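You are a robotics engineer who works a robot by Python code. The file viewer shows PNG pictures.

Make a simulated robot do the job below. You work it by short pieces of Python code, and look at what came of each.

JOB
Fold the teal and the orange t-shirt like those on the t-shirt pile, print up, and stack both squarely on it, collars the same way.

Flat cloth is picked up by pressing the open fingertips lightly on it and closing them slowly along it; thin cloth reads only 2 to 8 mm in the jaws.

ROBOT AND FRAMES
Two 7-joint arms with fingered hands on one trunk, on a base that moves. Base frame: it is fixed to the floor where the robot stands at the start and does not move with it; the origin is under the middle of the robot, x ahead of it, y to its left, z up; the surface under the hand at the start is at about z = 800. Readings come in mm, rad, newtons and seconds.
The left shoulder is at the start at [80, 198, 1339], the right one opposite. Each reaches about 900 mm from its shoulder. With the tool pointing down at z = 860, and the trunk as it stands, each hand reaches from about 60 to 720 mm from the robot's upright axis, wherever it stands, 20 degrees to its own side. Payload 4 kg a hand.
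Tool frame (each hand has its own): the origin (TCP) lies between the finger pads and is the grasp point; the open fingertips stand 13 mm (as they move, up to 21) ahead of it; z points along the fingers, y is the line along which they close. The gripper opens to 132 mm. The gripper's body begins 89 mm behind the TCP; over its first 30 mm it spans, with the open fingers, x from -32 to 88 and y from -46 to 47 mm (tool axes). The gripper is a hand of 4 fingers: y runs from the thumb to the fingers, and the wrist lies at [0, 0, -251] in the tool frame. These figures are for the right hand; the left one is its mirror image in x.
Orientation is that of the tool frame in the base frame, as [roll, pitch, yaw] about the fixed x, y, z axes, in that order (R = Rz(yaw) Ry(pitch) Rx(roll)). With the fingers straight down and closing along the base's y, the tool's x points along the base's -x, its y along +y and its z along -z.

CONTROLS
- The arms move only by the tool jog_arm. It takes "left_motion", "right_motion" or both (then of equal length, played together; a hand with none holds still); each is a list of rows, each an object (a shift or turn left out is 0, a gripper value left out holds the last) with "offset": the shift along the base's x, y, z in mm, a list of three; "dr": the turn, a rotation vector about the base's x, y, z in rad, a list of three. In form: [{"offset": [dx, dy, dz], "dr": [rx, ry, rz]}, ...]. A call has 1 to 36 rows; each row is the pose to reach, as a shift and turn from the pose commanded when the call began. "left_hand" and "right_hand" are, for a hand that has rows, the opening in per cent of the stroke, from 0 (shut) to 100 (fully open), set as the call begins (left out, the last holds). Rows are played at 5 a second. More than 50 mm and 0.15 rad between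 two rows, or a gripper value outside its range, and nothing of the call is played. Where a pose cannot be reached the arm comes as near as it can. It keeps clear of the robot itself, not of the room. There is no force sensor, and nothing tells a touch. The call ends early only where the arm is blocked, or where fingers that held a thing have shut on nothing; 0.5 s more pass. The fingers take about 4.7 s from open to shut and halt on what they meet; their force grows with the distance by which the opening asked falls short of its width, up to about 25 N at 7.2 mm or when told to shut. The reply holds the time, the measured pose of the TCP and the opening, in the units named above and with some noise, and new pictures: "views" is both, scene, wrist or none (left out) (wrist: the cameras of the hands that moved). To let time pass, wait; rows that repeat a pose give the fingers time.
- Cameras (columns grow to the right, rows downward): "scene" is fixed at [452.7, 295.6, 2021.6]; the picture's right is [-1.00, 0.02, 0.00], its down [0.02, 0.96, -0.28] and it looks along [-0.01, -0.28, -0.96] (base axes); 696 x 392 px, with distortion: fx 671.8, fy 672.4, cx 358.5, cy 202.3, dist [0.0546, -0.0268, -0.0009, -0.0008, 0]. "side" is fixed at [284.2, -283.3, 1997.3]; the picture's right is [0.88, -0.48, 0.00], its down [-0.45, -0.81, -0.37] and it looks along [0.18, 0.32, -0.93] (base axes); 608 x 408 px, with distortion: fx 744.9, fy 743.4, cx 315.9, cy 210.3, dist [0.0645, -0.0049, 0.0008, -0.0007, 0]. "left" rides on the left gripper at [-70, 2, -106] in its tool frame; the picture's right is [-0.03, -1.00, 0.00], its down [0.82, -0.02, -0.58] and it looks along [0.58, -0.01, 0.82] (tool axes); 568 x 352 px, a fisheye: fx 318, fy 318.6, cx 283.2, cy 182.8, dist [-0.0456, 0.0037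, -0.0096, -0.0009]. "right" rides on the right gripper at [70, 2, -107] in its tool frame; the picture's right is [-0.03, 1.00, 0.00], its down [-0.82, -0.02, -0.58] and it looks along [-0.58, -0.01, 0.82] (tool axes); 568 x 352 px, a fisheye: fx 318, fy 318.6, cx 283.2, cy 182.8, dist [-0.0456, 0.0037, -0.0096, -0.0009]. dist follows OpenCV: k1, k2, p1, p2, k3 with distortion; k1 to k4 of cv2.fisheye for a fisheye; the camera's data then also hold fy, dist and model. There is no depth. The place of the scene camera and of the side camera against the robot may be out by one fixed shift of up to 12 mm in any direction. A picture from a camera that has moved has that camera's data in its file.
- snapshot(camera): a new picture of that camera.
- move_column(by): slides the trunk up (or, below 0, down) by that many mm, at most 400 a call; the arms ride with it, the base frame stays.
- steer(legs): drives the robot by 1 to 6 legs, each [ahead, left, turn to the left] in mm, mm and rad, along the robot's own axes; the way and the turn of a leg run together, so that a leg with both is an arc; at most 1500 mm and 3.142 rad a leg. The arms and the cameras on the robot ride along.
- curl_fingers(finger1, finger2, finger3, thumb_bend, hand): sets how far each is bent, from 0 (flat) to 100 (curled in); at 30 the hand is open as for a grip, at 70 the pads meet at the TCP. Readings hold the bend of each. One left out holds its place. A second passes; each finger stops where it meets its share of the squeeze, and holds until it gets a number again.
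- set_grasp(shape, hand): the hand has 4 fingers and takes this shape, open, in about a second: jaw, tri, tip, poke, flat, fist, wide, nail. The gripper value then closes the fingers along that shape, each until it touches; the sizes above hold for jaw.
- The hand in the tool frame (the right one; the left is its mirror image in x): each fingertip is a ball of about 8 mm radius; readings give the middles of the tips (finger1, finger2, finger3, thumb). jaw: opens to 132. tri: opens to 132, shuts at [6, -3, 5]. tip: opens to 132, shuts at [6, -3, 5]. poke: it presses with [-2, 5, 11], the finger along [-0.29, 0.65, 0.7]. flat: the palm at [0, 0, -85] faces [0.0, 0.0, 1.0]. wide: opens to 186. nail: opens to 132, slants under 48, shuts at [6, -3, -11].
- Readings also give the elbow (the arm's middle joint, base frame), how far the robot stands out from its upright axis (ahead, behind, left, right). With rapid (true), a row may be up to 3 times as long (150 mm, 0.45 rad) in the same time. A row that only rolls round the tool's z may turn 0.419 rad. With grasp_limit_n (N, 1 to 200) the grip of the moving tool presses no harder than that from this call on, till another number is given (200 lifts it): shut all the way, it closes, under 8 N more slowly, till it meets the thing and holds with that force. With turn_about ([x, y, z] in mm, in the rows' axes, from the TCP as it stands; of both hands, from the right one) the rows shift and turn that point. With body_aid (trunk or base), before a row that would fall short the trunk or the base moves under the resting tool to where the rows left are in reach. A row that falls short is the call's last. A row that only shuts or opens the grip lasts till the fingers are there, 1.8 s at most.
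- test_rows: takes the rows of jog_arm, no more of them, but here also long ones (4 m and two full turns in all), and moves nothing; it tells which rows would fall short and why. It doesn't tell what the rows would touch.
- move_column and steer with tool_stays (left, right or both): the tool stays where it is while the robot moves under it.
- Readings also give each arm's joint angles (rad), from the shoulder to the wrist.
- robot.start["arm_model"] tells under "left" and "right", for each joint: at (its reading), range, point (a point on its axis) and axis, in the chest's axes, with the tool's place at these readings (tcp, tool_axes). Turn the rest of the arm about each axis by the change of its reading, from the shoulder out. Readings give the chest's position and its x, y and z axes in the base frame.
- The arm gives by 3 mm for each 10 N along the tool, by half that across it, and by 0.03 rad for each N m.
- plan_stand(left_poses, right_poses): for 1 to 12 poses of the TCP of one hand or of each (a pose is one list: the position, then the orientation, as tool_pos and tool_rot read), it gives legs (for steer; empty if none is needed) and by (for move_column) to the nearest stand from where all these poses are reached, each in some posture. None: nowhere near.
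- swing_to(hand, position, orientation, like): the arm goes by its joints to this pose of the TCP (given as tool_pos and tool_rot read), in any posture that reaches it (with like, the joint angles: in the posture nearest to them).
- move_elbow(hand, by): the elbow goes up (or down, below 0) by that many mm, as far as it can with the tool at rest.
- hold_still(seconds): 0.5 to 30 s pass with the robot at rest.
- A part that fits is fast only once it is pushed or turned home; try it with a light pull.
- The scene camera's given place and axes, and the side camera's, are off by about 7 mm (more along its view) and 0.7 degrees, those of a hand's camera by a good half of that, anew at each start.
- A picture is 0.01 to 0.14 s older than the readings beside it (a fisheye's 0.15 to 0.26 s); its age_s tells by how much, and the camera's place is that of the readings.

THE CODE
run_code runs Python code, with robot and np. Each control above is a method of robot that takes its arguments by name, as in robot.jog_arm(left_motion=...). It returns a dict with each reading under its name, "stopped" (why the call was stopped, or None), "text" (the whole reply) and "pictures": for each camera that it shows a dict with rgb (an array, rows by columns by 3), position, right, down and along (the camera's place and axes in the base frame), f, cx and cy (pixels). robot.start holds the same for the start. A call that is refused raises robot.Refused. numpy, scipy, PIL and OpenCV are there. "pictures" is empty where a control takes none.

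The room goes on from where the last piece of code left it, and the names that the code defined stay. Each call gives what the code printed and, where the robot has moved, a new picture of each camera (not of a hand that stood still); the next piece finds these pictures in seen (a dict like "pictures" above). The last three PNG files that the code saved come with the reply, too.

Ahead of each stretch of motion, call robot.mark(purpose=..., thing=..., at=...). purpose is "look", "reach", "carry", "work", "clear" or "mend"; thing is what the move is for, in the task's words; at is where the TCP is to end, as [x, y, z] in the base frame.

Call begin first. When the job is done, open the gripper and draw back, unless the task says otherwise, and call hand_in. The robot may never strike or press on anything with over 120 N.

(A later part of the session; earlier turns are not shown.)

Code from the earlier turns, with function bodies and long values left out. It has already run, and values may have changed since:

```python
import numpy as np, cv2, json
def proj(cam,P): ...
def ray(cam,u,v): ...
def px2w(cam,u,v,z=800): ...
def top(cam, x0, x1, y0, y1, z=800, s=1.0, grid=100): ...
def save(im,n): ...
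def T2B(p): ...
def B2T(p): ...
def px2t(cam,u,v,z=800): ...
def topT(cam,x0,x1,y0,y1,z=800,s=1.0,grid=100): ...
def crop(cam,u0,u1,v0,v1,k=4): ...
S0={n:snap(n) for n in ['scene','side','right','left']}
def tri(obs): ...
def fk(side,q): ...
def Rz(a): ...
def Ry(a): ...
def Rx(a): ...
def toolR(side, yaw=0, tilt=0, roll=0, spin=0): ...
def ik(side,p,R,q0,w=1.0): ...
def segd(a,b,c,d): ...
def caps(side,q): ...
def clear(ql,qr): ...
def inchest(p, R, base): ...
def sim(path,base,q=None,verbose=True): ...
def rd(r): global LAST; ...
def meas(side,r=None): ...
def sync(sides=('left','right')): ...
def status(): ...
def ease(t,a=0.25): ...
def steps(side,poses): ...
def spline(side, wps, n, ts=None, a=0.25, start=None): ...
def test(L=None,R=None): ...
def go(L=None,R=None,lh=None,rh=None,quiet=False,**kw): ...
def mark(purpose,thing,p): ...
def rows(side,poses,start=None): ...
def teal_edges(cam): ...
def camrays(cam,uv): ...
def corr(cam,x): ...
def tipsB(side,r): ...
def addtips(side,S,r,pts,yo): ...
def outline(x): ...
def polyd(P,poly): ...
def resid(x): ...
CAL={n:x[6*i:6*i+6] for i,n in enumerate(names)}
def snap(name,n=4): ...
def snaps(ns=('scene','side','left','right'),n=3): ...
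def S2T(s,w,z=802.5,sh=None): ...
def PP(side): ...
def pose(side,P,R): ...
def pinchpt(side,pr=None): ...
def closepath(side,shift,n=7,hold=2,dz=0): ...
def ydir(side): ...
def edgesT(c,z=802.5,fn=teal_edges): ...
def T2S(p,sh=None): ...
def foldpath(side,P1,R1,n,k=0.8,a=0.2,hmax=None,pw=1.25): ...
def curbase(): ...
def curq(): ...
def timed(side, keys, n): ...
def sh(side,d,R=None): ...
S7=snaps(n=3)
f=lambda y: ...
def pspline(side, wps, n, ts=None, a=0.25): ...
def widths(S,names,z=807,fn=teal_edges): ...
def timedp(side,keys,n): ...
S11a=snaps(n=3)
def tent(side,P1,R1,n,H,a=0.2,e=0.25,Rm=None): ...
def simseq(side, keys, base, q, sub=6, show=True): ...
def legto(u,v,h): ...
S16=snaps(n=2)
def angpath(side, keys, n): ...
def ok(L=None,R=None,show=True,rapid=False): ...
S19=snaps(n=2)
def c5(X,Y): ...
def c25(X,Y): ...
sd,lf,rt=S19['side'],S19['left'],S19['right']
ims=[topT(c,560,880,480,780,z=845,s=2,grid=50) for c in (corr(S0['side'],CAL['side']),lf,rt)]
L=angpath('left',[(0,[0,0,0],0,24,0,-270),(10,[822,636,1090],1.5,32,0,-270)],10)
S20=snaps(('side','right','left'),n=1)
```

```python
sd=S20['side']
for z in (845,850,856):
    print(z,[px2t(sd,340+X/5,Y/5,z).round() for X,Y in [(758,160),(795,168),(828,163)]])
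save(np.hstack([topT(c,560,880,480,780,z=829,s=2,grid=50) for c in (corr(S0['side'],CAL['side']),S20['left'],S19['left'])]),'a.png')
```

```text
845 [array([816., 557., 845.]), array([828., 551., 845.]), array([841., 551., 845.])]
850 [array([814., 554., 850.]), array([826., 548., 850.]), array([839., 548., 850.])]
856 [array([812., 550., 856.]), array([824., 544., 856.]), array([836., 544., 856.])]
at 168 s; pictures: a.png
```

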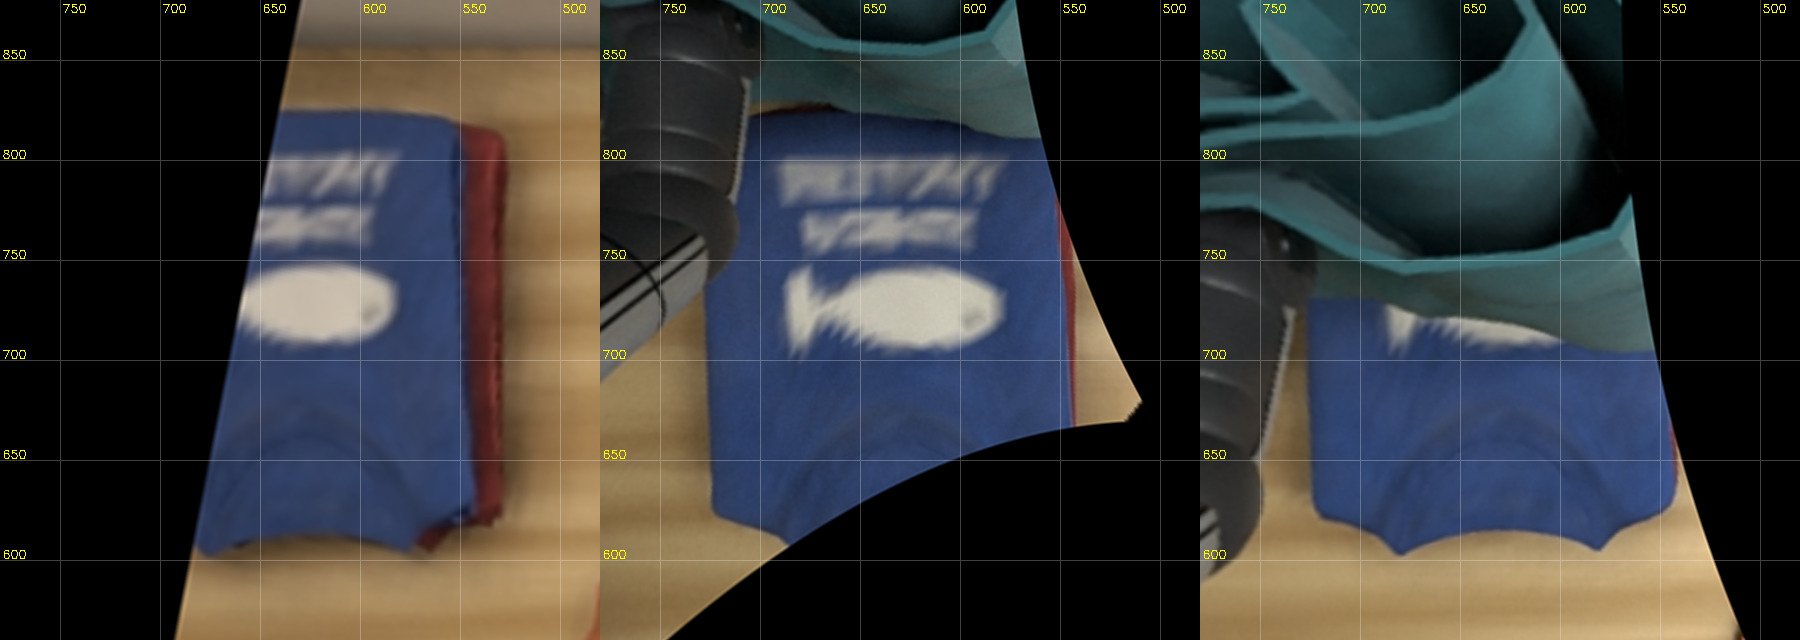

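```python
L=angpath('left',[(0,[0,0,0],1.5,32,0,-270),(4,[812,639,996],1.5,33,0,-270),(8,[780,638,985],1.5,37,0,-270),(13,[733,637,955],1.5,42,0,-270),(18,[688,635,908],1.5,47,0,-270),(23,[655,634,864],1.5,50,0,-270)],23)
assert ok(L,None); sim([{'left':l} for l in L[2::4]],curbase(),curq())
r=go(L,None)
S21=snaps(('side','right','left'),n=1)
save(crop(S21['right'],130,330,200,352,5),'a.png'); save(crop(S21['side'],340,560,0,110,5),'c.png')
```

```text
l e=0,0.00 q=[ 0.03  1.26 -0.21  0.99  2.59  1.77  2.59] el=[ 391.  627. 1108.] |  clr 274
l e=0,0.00 q=[ 0.03  1.06 -0.17  1.27  2.56  1.85  2.55] el=[ 368.  626. 1053.] |  clr 274
l e=0,0.00 q=[ 0.03  0.84 -0.13  1.54  2.54  1.89  2.54] el=[331. 625. 998.] |  clr 274
l e=0,0.00 q=[ 0.03  0.64 -0.12  1.75  2.58  1.81  2.57] el=[282. 624. 950.] |  clr 274
l e=0,0.00 q=[ 0.03  0.45 -0.15  1.9   2.65  1.65  2.64] el=[227. 622. 913.] |  clr 274
l e=0,0.00 q=[ 0.03  0.33 -0.17  1.97  2.71  1.49  2.71] el=[185. 621. 894.] |  clr 273
t 173.5 stopped None base [123.3, 401.7, -0.324] chest [126.3, 401.6, 1212.6]
left [655.8 634.3 863.3] err [ 0.8  0.3 -0.7] rot err [ 0.002 -0.005  0.001] gap 0.0 bend [68.0, 70.0, 69.0, 70.0] q [ 0.03  0.3  -0.13  1.96  2.71  1.49  2.71] elbow [183. 621. 893.]
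right [521.7 150.  974.7] err [ 0.1  0.  -0.7] rot err [-0.     0.002  0.   ] gap 29.1 bend [61.0, 61.0, 61.0, 61.0] q [ 0.2  -0.33  1.54  1.1   2.22  2.53 -1.17] elbow [ 183.  201. 1029.]
at 176 s; pictures: scene, left, side, a.png, c.png
```

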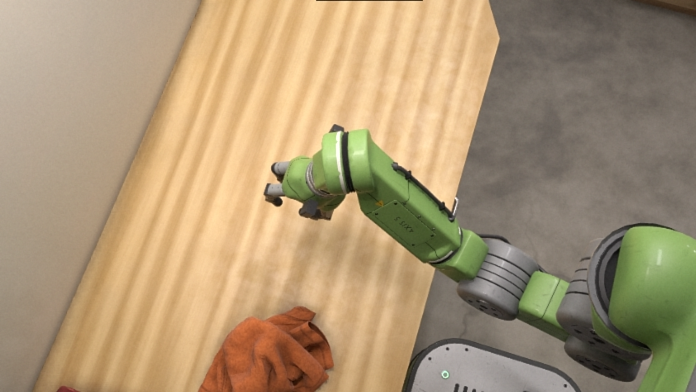

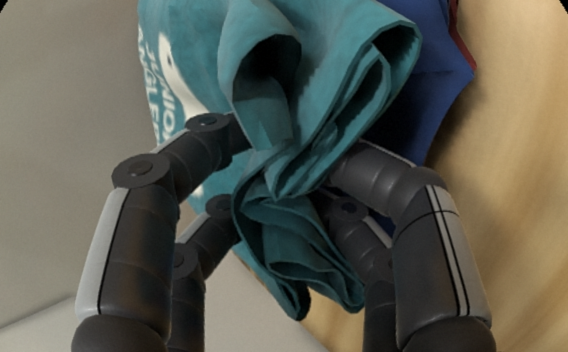

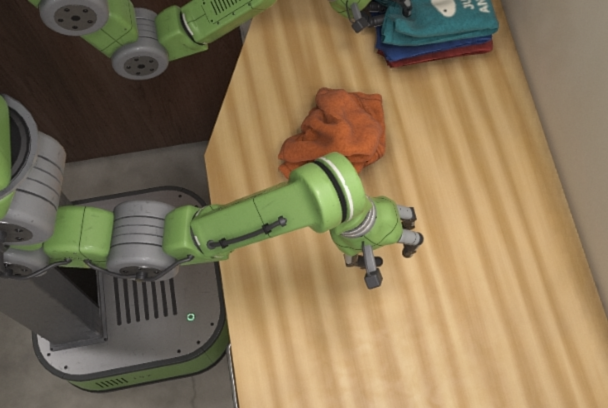

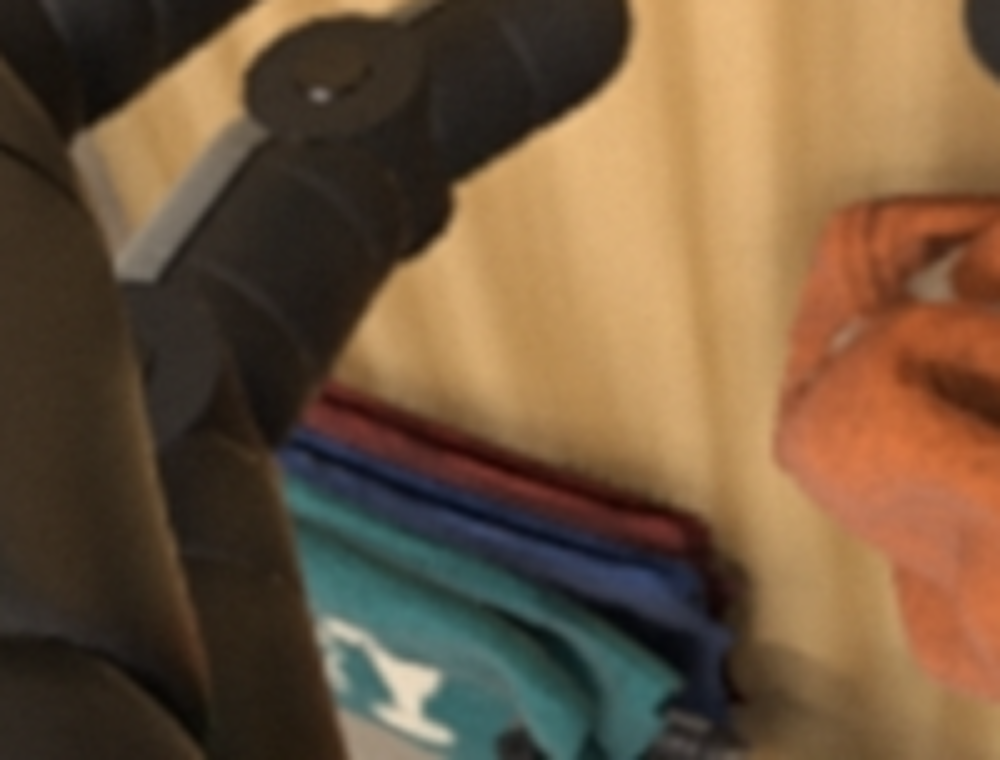

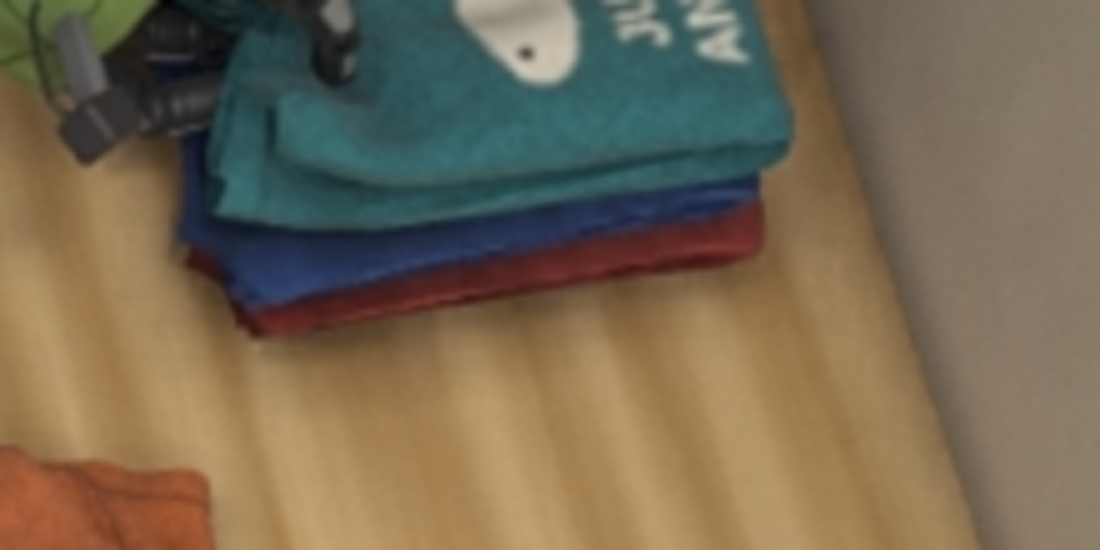

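```python
sd=S21['side']; print([px2t(sd,340+X/5,Y/5,z).round() for X,Y,z in [(792,135,848),(770,168,838),(400,228,840),(215,218,845)]])
L=angpath('left',[(0,[0,0,0],1.5,50,0,-270),(3,[651,634,868],1.5,50,0,-270),(8,[650,634,878],1.5,50,0,-270),(15,[575,632,882],1.5,50,0,-270),(21,[560,630,960],1.5,45,0,-270)],21)
assert ok(L,None); sim([{'left':l} for l in L[2::4]],curbase(),curq())
mark('clear','teal t-shirt',L[-1][0])
r=go(L,None,lh=36)
S22=snaps(('side','right','left','scene'),n=2)
save(crop(S22['right'],130,330,200,352,5),'a.png'); save(crop(S22['side'],340,560,0,110,5),'c.png')
save(np.hstack([topT(S22[c],560,880,480,780,z=850,s=2,grid=50) for c in ('side','left')]),'b.png')
```

```text
[array([830., 563., 848.]), array([822., 557., 838.]), array([683., 557., 840.]), array([616., 571., 845.])]
l e=0,0.00 q=[ 0.03  0.3  -0.13  1.97  2.7   1.51  2.7 ] el=[183. 621. 893.] |  clr 273
l e=0,0.00 q=[ 0.03  0.31 -0.12  1.98  2.69  1.55  2.68] el=[186. 621. 895.] |  clr 273
l e=0,0.00 q=[ 0.03  0.23 -0.1   2.08  2.67  1.6   2.66] el=[165. 620. 888.] |  clr 273
l e=0,0.00 q=[ 0.03  0.1  -0.08  2.24  2.65  1.66  2.64] el=[123. 619. 878.] |  clr 271
l e=0,0.00 q=[0.03 0.17 0.06 2.28 2.43 2.09 2.43] el=[168. 620. 891.] |  clr 272
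t 185.4 stopped None base [123.3, 401.7, -0.324] chest [126.0, 401.7, 1212.6]
left [560.9 629.5 960.2] err [ 0.9 -0.5  0.2] rot err [ 0.    -0.005  0.001] gap 48.3 bend [56.0, 56.0, 56.0, 55.0] q [0.02 0.19 0.13 2.26 2.34 2.24 2.35] elbow [187. 621. 899.]
right [521.5 150.  974.8] err [-0.1  0.1 -0.6] rot err [-0.     0.002  0.   ] gap 29.1 bend [61.0, 61.0, 61.0, 61.0] q [ 0.2  -0.33  1.54  1.1   2.22  2.53 -1.17] elbow [ 183.  200. 1029.]
at 185 s; pictures: scene, left, side, a.png, c.png, b.png
```

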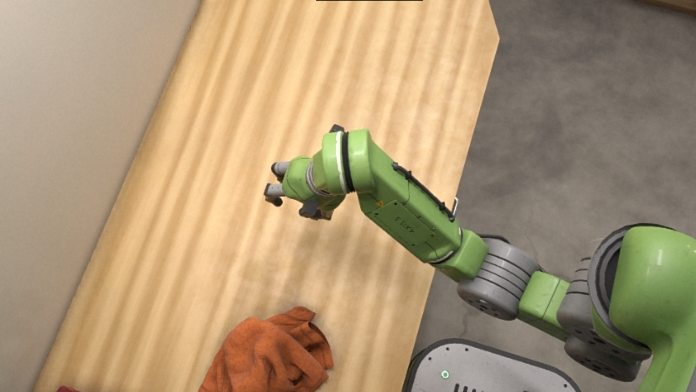

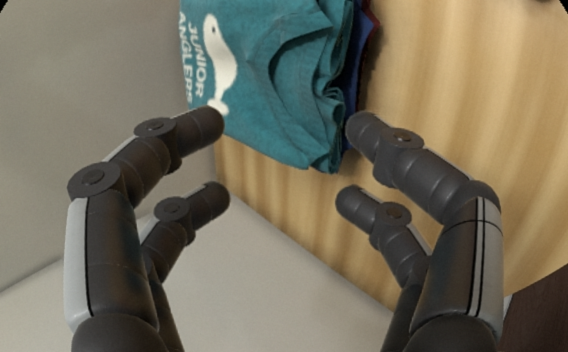

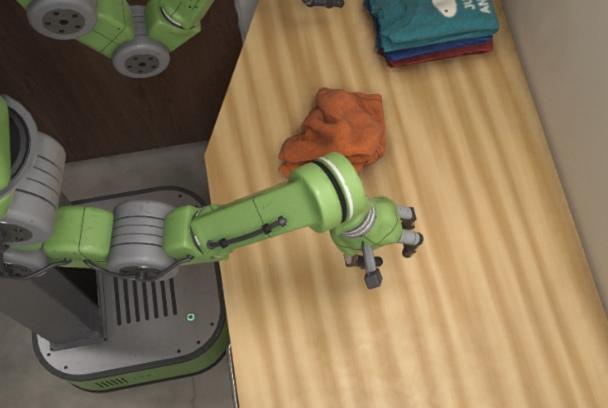

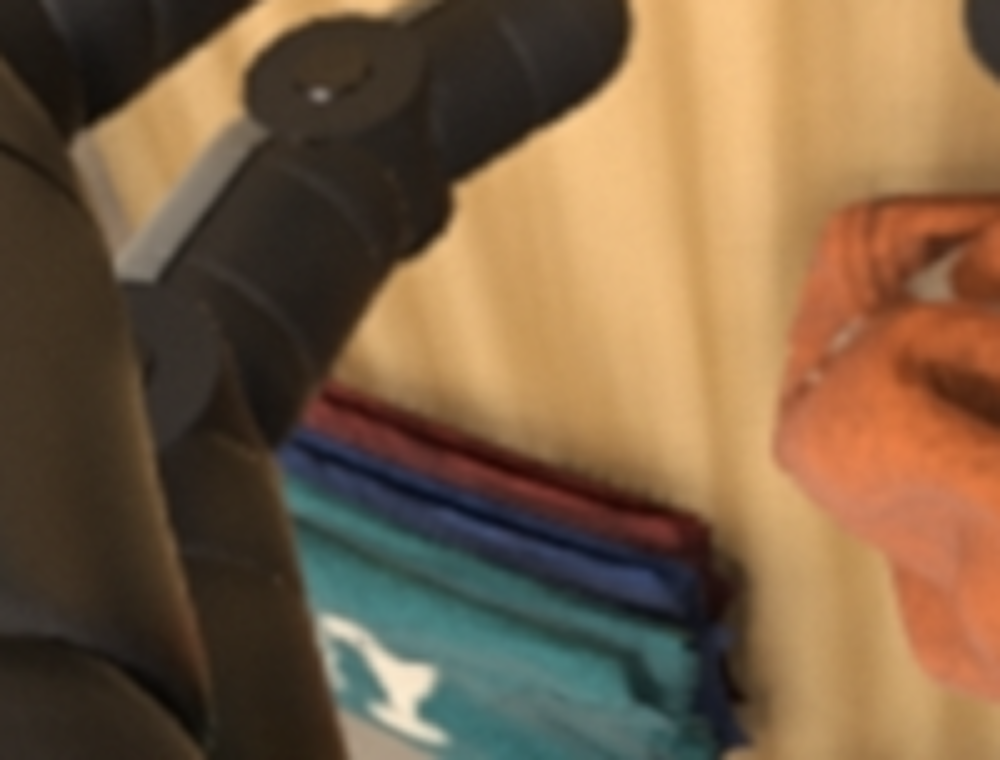

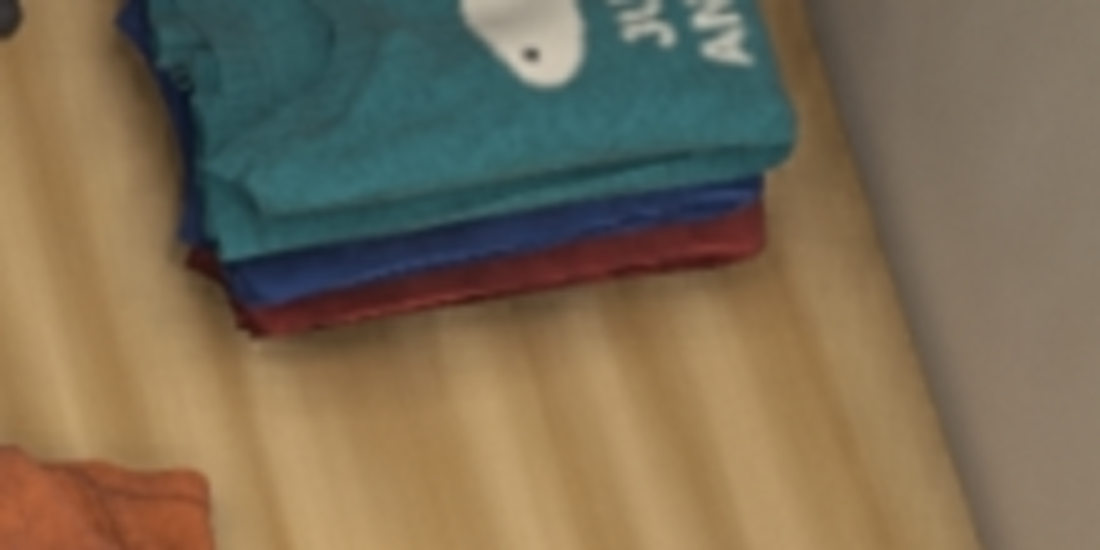

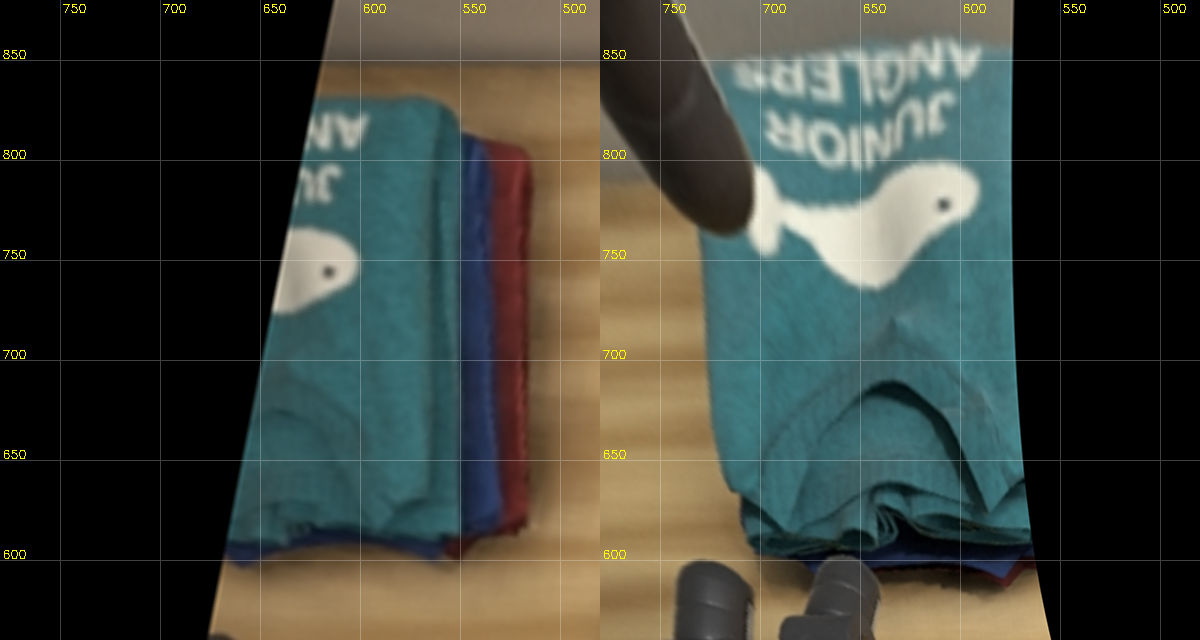

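```python
save(np.hstack([crop(S11a['left'],20,280,0,190,4),np.pad(crop(S7['left'],0,150,20,280,2.9),((0,6),(0,0),(0,0)))[:760]]),'a.png')
save(np.hstack([topT(S16['side'],360,640,270,570,z=820,s=2.8,grid=50),topT(S16['scene'],360,640,270,570,z=820,s=2.8,grid=50)]),'b.png')
save(np.hstack([crop(S22['right'],270,430,200,352,5),crop(S16['left'],0,160,0,152,5)]),'c.png')
```

```text
at 185 s; pictures: a.png, b.png, c.png
```

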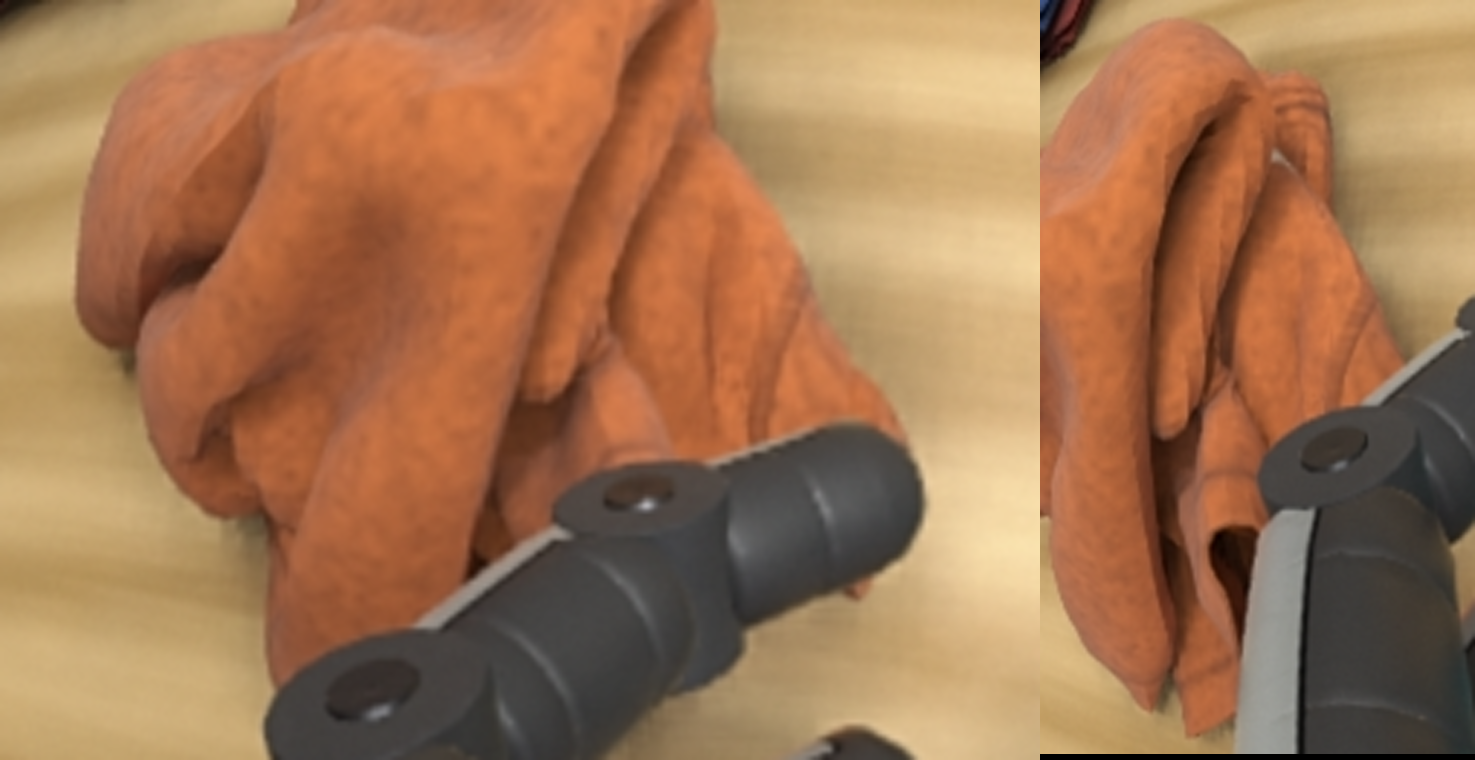

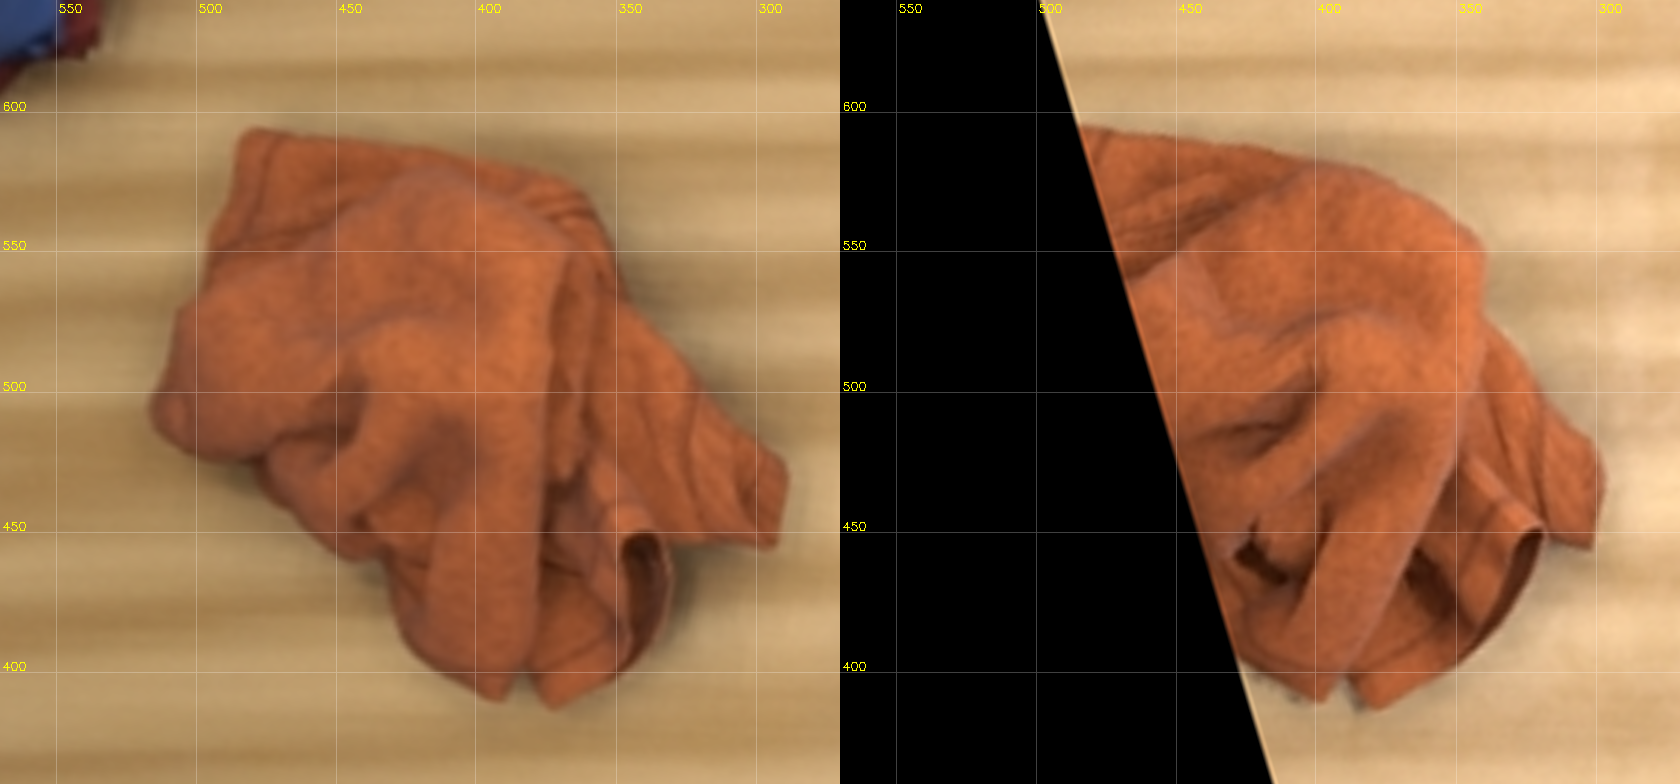

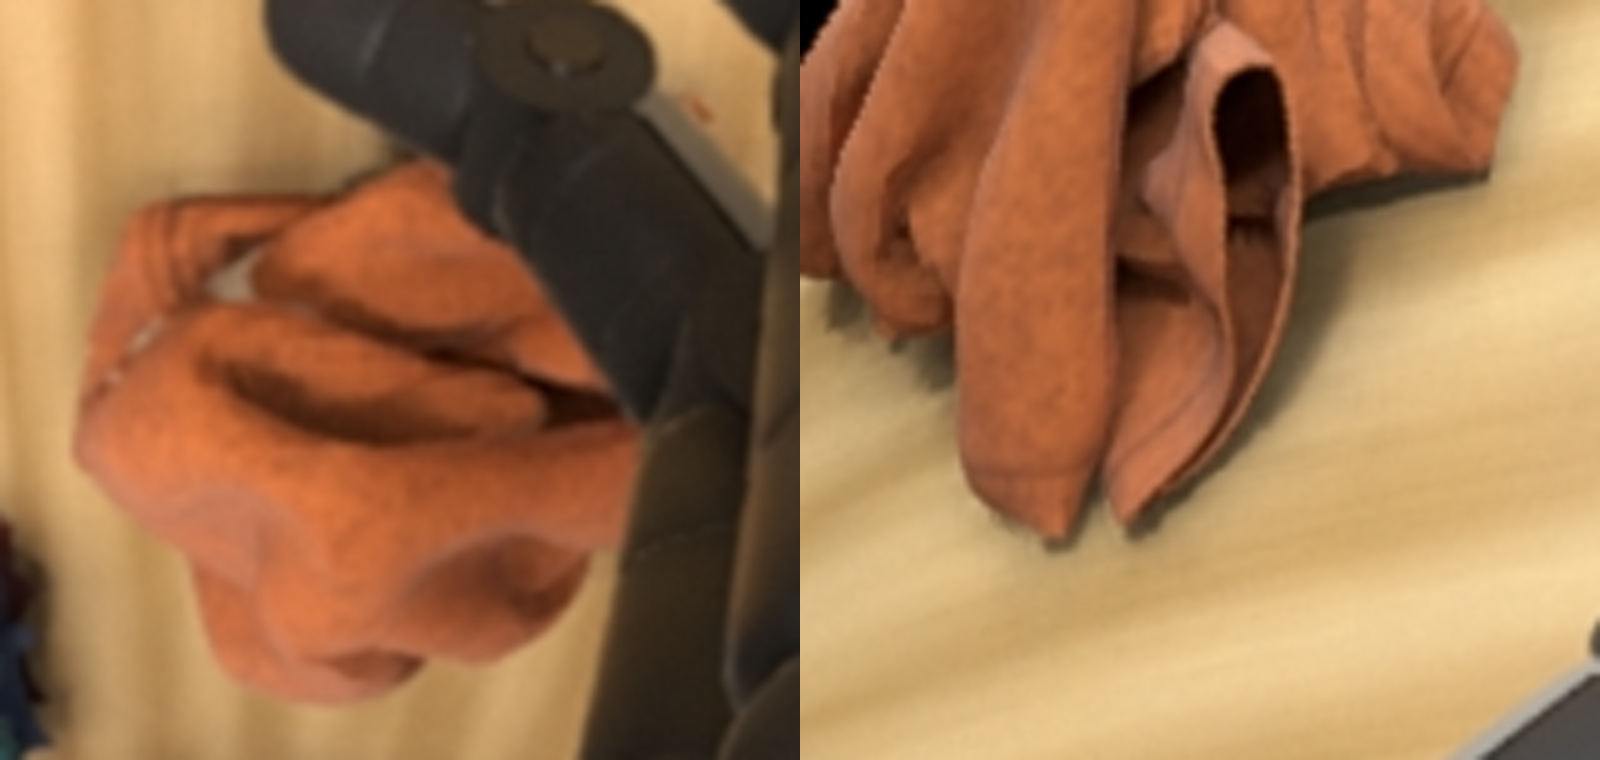

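```python
L=angpath('left',[(0,[0,0,0],1.5,45,0,-270),(12,[500,520,965],0,36,0,-140),(24,[392,400,925],0,36,0,0)],24)
R=angpath('right',[(0,[0,0,0],0,22,0,90),(24,[440,190,925],20,38,0,0)],24)
print(steps('left',L)); assert ok(L,R,rapid=True)
sim([{'left':l,'right':r_} for l,r_ in list(zip(L,R))[2::3]],curbase(),curq());
```

```text
(np.float64(18.59864007914561), 0.27065771184905174)
l e=0,0.00 q=[-0.01  0.18  0.17  2.24  2.27  2.31  2.07] el=[190. 616. 902.] | r e=0,0.00 q=[ 0.2  -0.35  1.53  1.13  2.25  2.5  -1.23] el=[ 178.  200. 1025.] |  clr 271
l e=0,0.00 q=[-0.1   0.11  0.34  2.16  2.12  2.44  1.42] el=[190. 606. 910.] | r e=0,0.00 q=[ 0.21 -0.44  1.54  1.21  2.32  2.44 -1.39] el=[ 161.  203. 1017.] |  clr 268
l e=0,0.00 q=[-0.21 -0.04  0.61  2.02  1.99  2.53  0.67] el=[181. 593. 923.] | r e=0,0.00 q=[ 0.23 -0.55  1.54  1.32  2.43  2.35 -1.63] el=[ 138.  207. 1007.] |  clr 260
l e=0,0.00 q=[-0.33 -0.18  0.83  1.9   1.93  2.52  0.07] el=[163. 585. 935.] | r e=0,0.00 q=[ 0.25 -0.68  1.51  1.44  2.55  2.25 -1.92] el=[111. 212. 996.] |  clr 228
l e=0,0.00 q=[-0.48 -0.33  0.98  1.85  1.91  2.45 -0.49] el=[135. 584. 942.] | r e=0,0.00 q=[ 0.29 -0.78  1.48  1.56  2.67  2.16 -2.23] el=[ 84. 218. 988.] |  clr 197
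l e=0,0.00 q=[-0.66 -0.5   1.12  1.78  1.88  2.35 -1.07] el=[104. 590. 949.] | r e=0,0.00 q=[ 0.32 -0.86  1.43  1.65  2.78  2.08 -2.51] el=[ 62. 225. 982.] |  clr 162
l e=0,0.00 q=[-0.82 -0.62  1.23  1.7   1.85  2.28 -1.53] el=[ 87. 598. 958.] | r e=0,0.00 q=[ 0.35 -0.91  1.4   1.71  2.86  2.03 -2.72] el=[ 47. 230. 979.] |  clr 132
l e=0,0.00 q=[-0.89 -0.67  1.27  1.65  1.84  2.26 -1.72] el=[ 82. 601. 963.] | r e=0,0.00 q=[ 0.36 -0.87  1.31  1.77  2.86  2.06 -2.82] el=[ 47. 231. 968.] |  clr 118
at 185 s; pictures: scene, side
```

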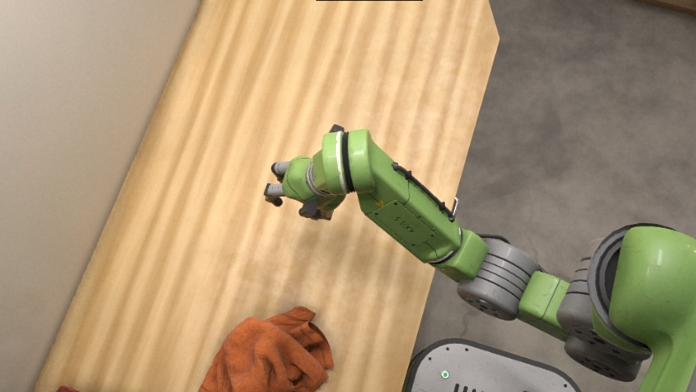

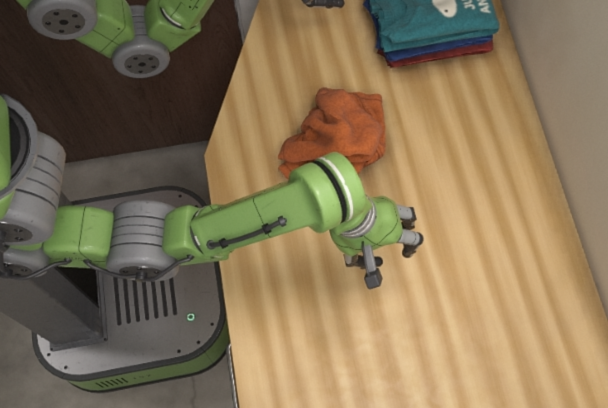

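```python
L=angpath('left',[(0,[0,0,0],1.5,45,0,-270),(13,[500,520,965],0,36,0,-140),(26,[400,400,935],0,36,0,0)],26)
R=angpath('right',[(0,[0,0,0],0,22,0,90),(26,[460,205,940],0,36,0,0)],26)
assert ok(L,R,rapid=True)
sim([{'left':l,'right':r_} for l,r_ in list(zip(L,R))[-1:]],curbase(),curq());
mark('reach','orange t-shirt',[400,397,820])
r=go(L,R,lh=60,rh=29,rapid=True)
S23=snaps(n=3)
save(crop(S23['left'],60,510,0,352,3),'a.png'); save(crop(S23['right'],0,250,0,352,3),'b.png')
```

```text
l e=64,0.73 q=[-0.76  0.26 -0.12  2.57  1.25  2.86  3.  ] el=[144. 547. 890.] | r e=0,0.00 q=[ 0.07 -0.86  1.38  1.75  2.52  2.01 -2.29] el=[ 56. 224. 975.] |  clr 94
t 191.1 stopped None base [123.3, 401.7, -0.324] chest [124.6, 401.9, 1216.2]
left [400.  399.7 935.2] err [ 0.  -0.3  0.2] rot err [0.003 0.001 0.006] gap 78.3 bend [46.0, 46.0, 46.0, 47.0] q [-0.88 -0.61  1.25  1.65  1.8   2.31 -1.77] elbow [ 90. 593. 965.]
right [459.5 204.7 938.9] err [-0.5 -0.3 -1.1] rot err [ 0.001  0.001 -0.   ] gap 37.6 bend [59.0, 58.0, 58.0, 59.0] q [ 0.08 -0.81  1.3   1.8   2.5   2.05 -2.31] elbow [ 59. 224. 969.]
at 191 s; pictures: scene, right, left, side, a.png, b.png
```

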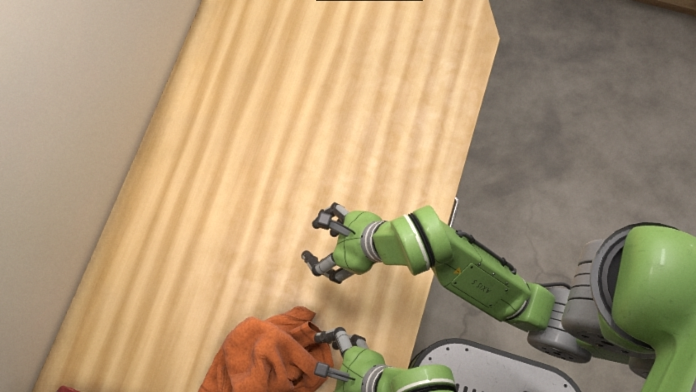

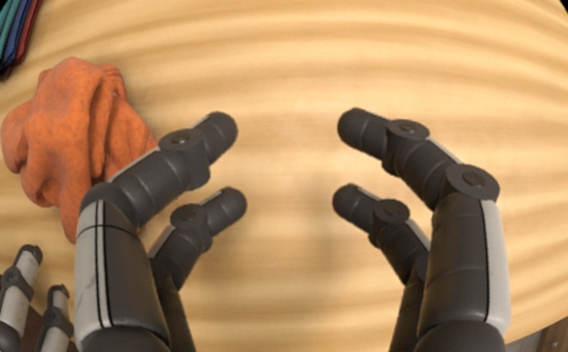

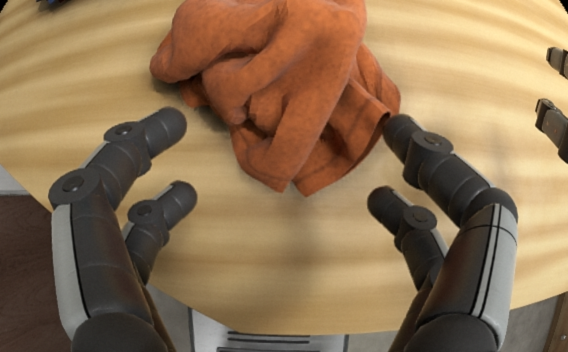

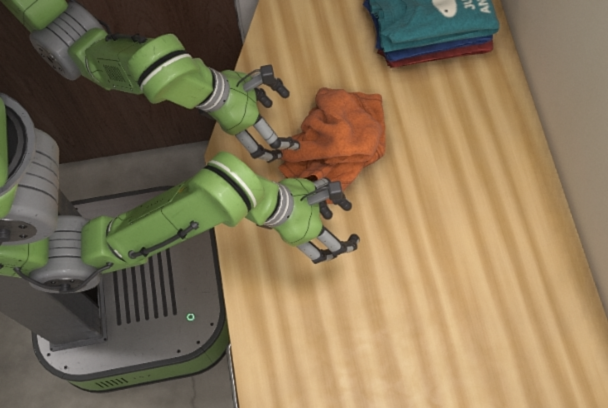

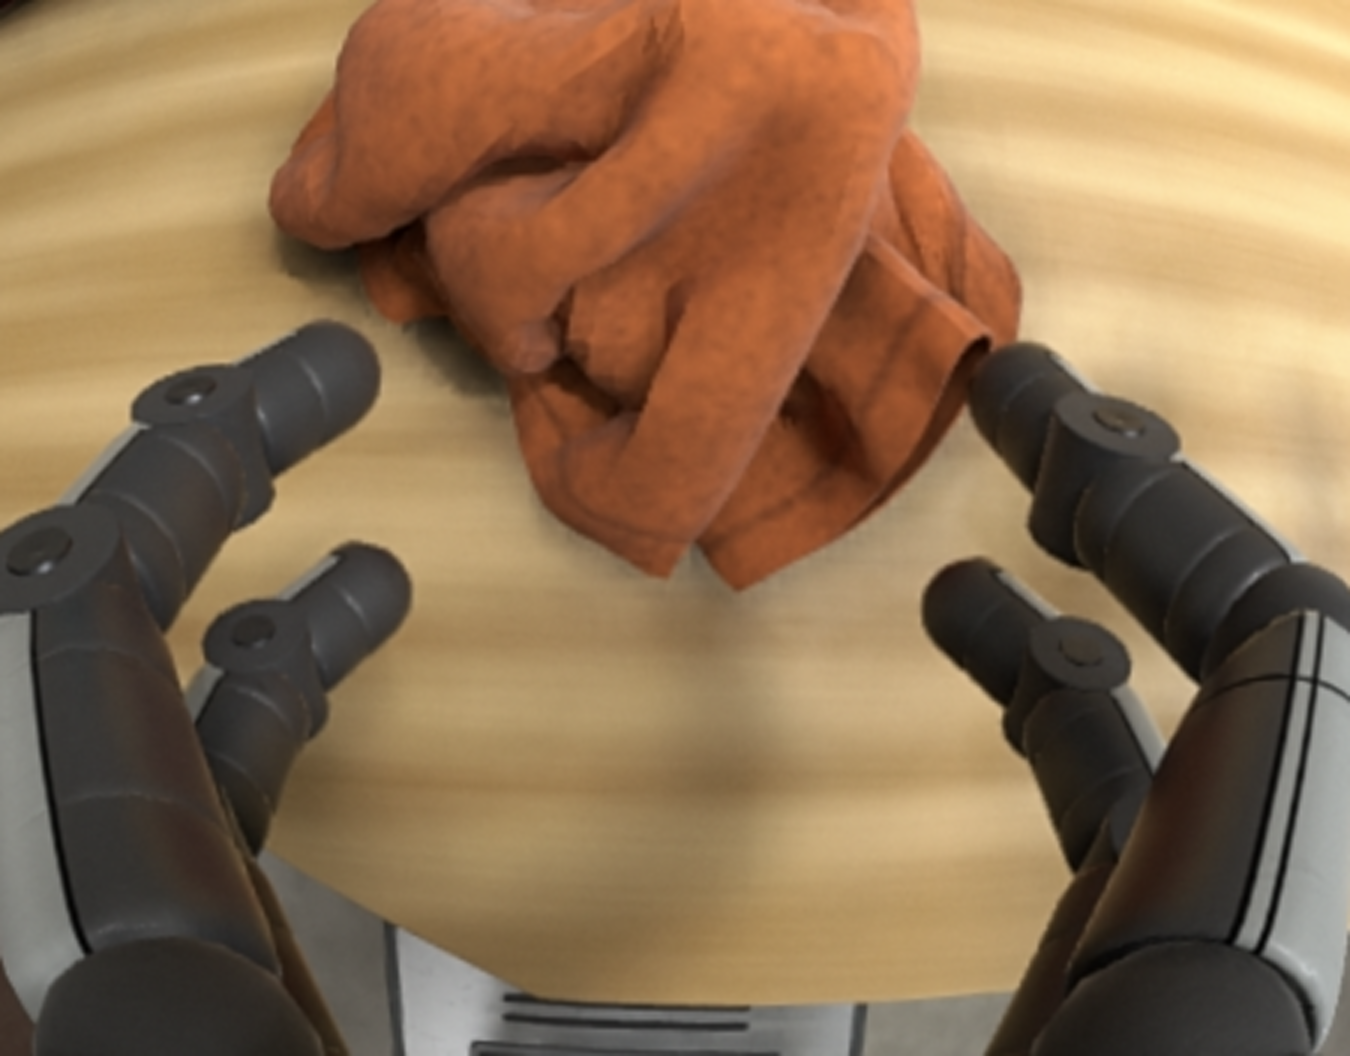

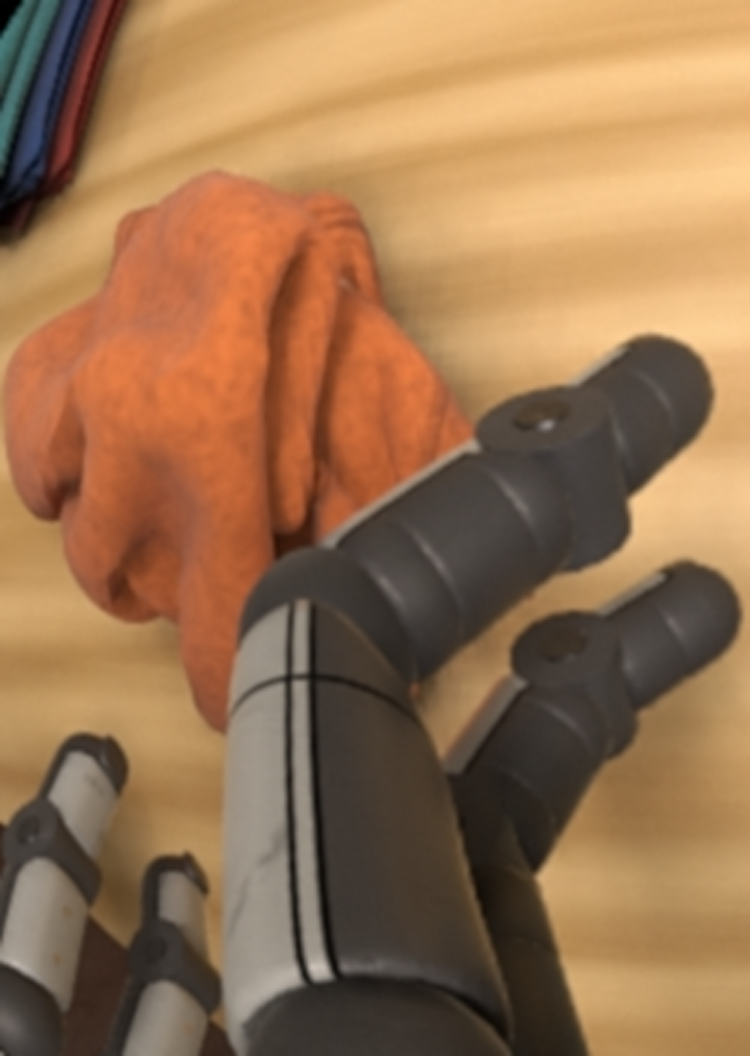

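```python
lf=S23['left']
def c3(X,Y): return (60+(X+.5)/3-.5,(Y+.5)/3-.5)
def c16(X,Y): return ((X-800+.5)/5-.5,(Y+.5)/5-.5)
for nm,ob in {'A':[(lf,*c3(668,577)),(S16['left'],*c16(1058,538)),(corr(S0['side'],CAL['side']),245+200/6,75+(1040-540)/6)],
              'B':[(lf,*c3(737,590)),(S16['left'],*c16(1125,524)),(corr(S0['side'],CAL['side']),245+202/6,75+(1097-540)/6)],
              'A stitch/edge':[(lf,*c3(690,541)),(S16['left'],*c16(1097,468))],
              'loop':[(lf,*c3(985,338)),(S16['left'],*c16(1255,62))]}.items():
    p,e=tri(ob); print(nm,B2T(p).round(1),e)
save(np.hstack([topT(lf,360,500,320,500,z=812,s=4,grid=20),topT(S16['left'],360,500,320,500,z=812,s=4,grid=20)]),'a.png')
```

```text
A [389.3 398.6 807.1] [array([ 0.2, -0.2]), array([ 1.6, -1.5]), array([-1., -1.])]
B [387.  379.8 806.9] [array([ 0.5, -1. ]), array([ 1.1, -0.6]), array([-0.9, -0.7])]
A stitch/edge [400.2 392.5 806. ] [array([ 0.9, -1.5]), array([-0.5,  1.3])]
loop [447.4 327.1 855.9] [array([ 0.1, -0.2]), array([-0.1,  0.1])]
at 191 s; pictures: a.png
```

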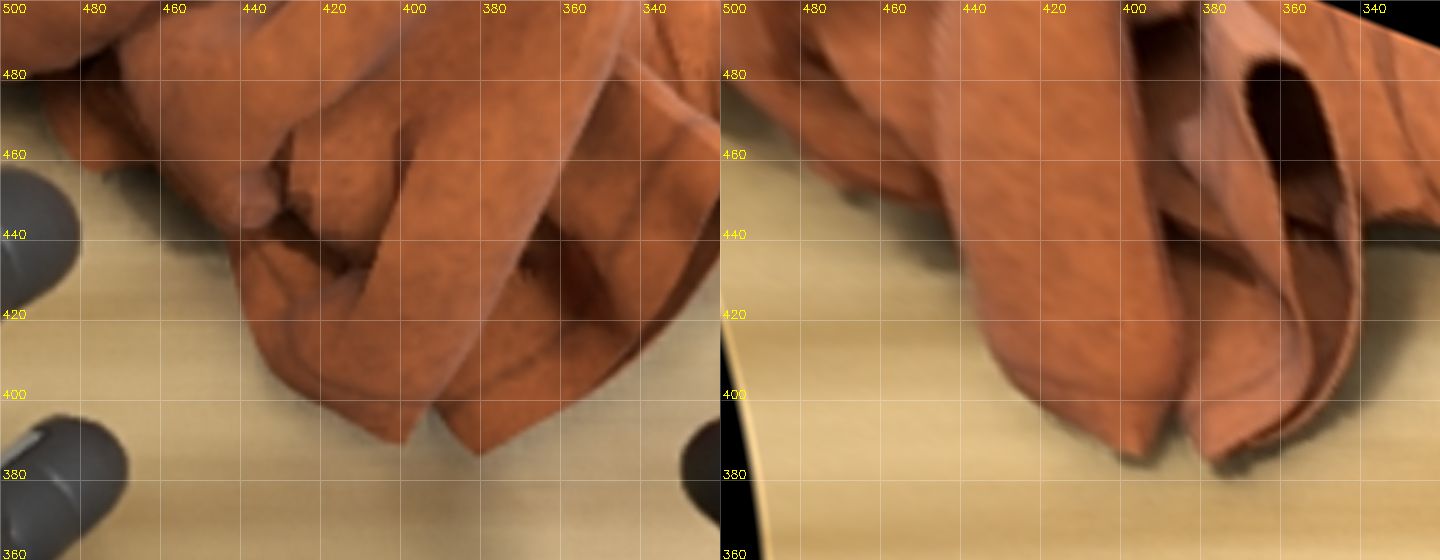

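```python
RA=toolR('left',-10,54)
L=pspline('left',[([400,410,850],RA),([407,409,816],RA)],11,ts=[0,.65,1])
assert ok(L,None); sim([{'left':l} for l in L[2::4]],curbase(),curq())
r=go(L,None,lh=32)
print(B2T(tipsB('left',r)).round(1).tolist())
S24=snaps(('left',),n=1); save(crop(S24['left'],120,450,40,300,3),'a.png')
```

```text
l e=0,0.00 q=[-0.88 -0.66  1.08  1.8   1.94  2.06 -1.63] el=[ 68. 618. 945.] |  clr 83
l e=0,0.00 q=[-0.9  -0.76  0.79  1.93  2.12  1.46 -1.29] el=[ 23. 675. 928.] |  clr 113
l e=0,0.00 q=[-0.88 -0.72  0.73  1.88  2.15  1.36 -1.21] el=[ 21. 675. 923.] |  clr 119
t 193.5 stopped None base [123.3, 401.7, -0.324] chest [124.5, 402.2, 1216.2]
left [413.4 407.8 833.8] err [ 0.  -0.   0.3] rot err [0.    0.001 0.004] gap 42.8 bend [57.0, 57.0, 57.0, 57.0] q [-0.89 -0.68  0.66  1.92  2.13  1.39 -1.22] elbow [ 23. 676. 918.]
right [459.4 204.9 939.2] err [-0.6 -0.1 -0.8] rot err [ 0.001  0.001 -0.   ] gap 37.6 bend [59.0, 58.0, 58.0, 59.0] q [ 0.08 -0.81  1.3   1.8   2.5   2.05 -2.31] elbow [ 59. 224. 969.]
[[432.3, 433.8, 846.0], [411.9, 437.9, 816.8], [402.1, 380.0, 816.3], [423.4, 378.0, 845.7]]
at 193 s; pictures: scene, left, side, a.png
```

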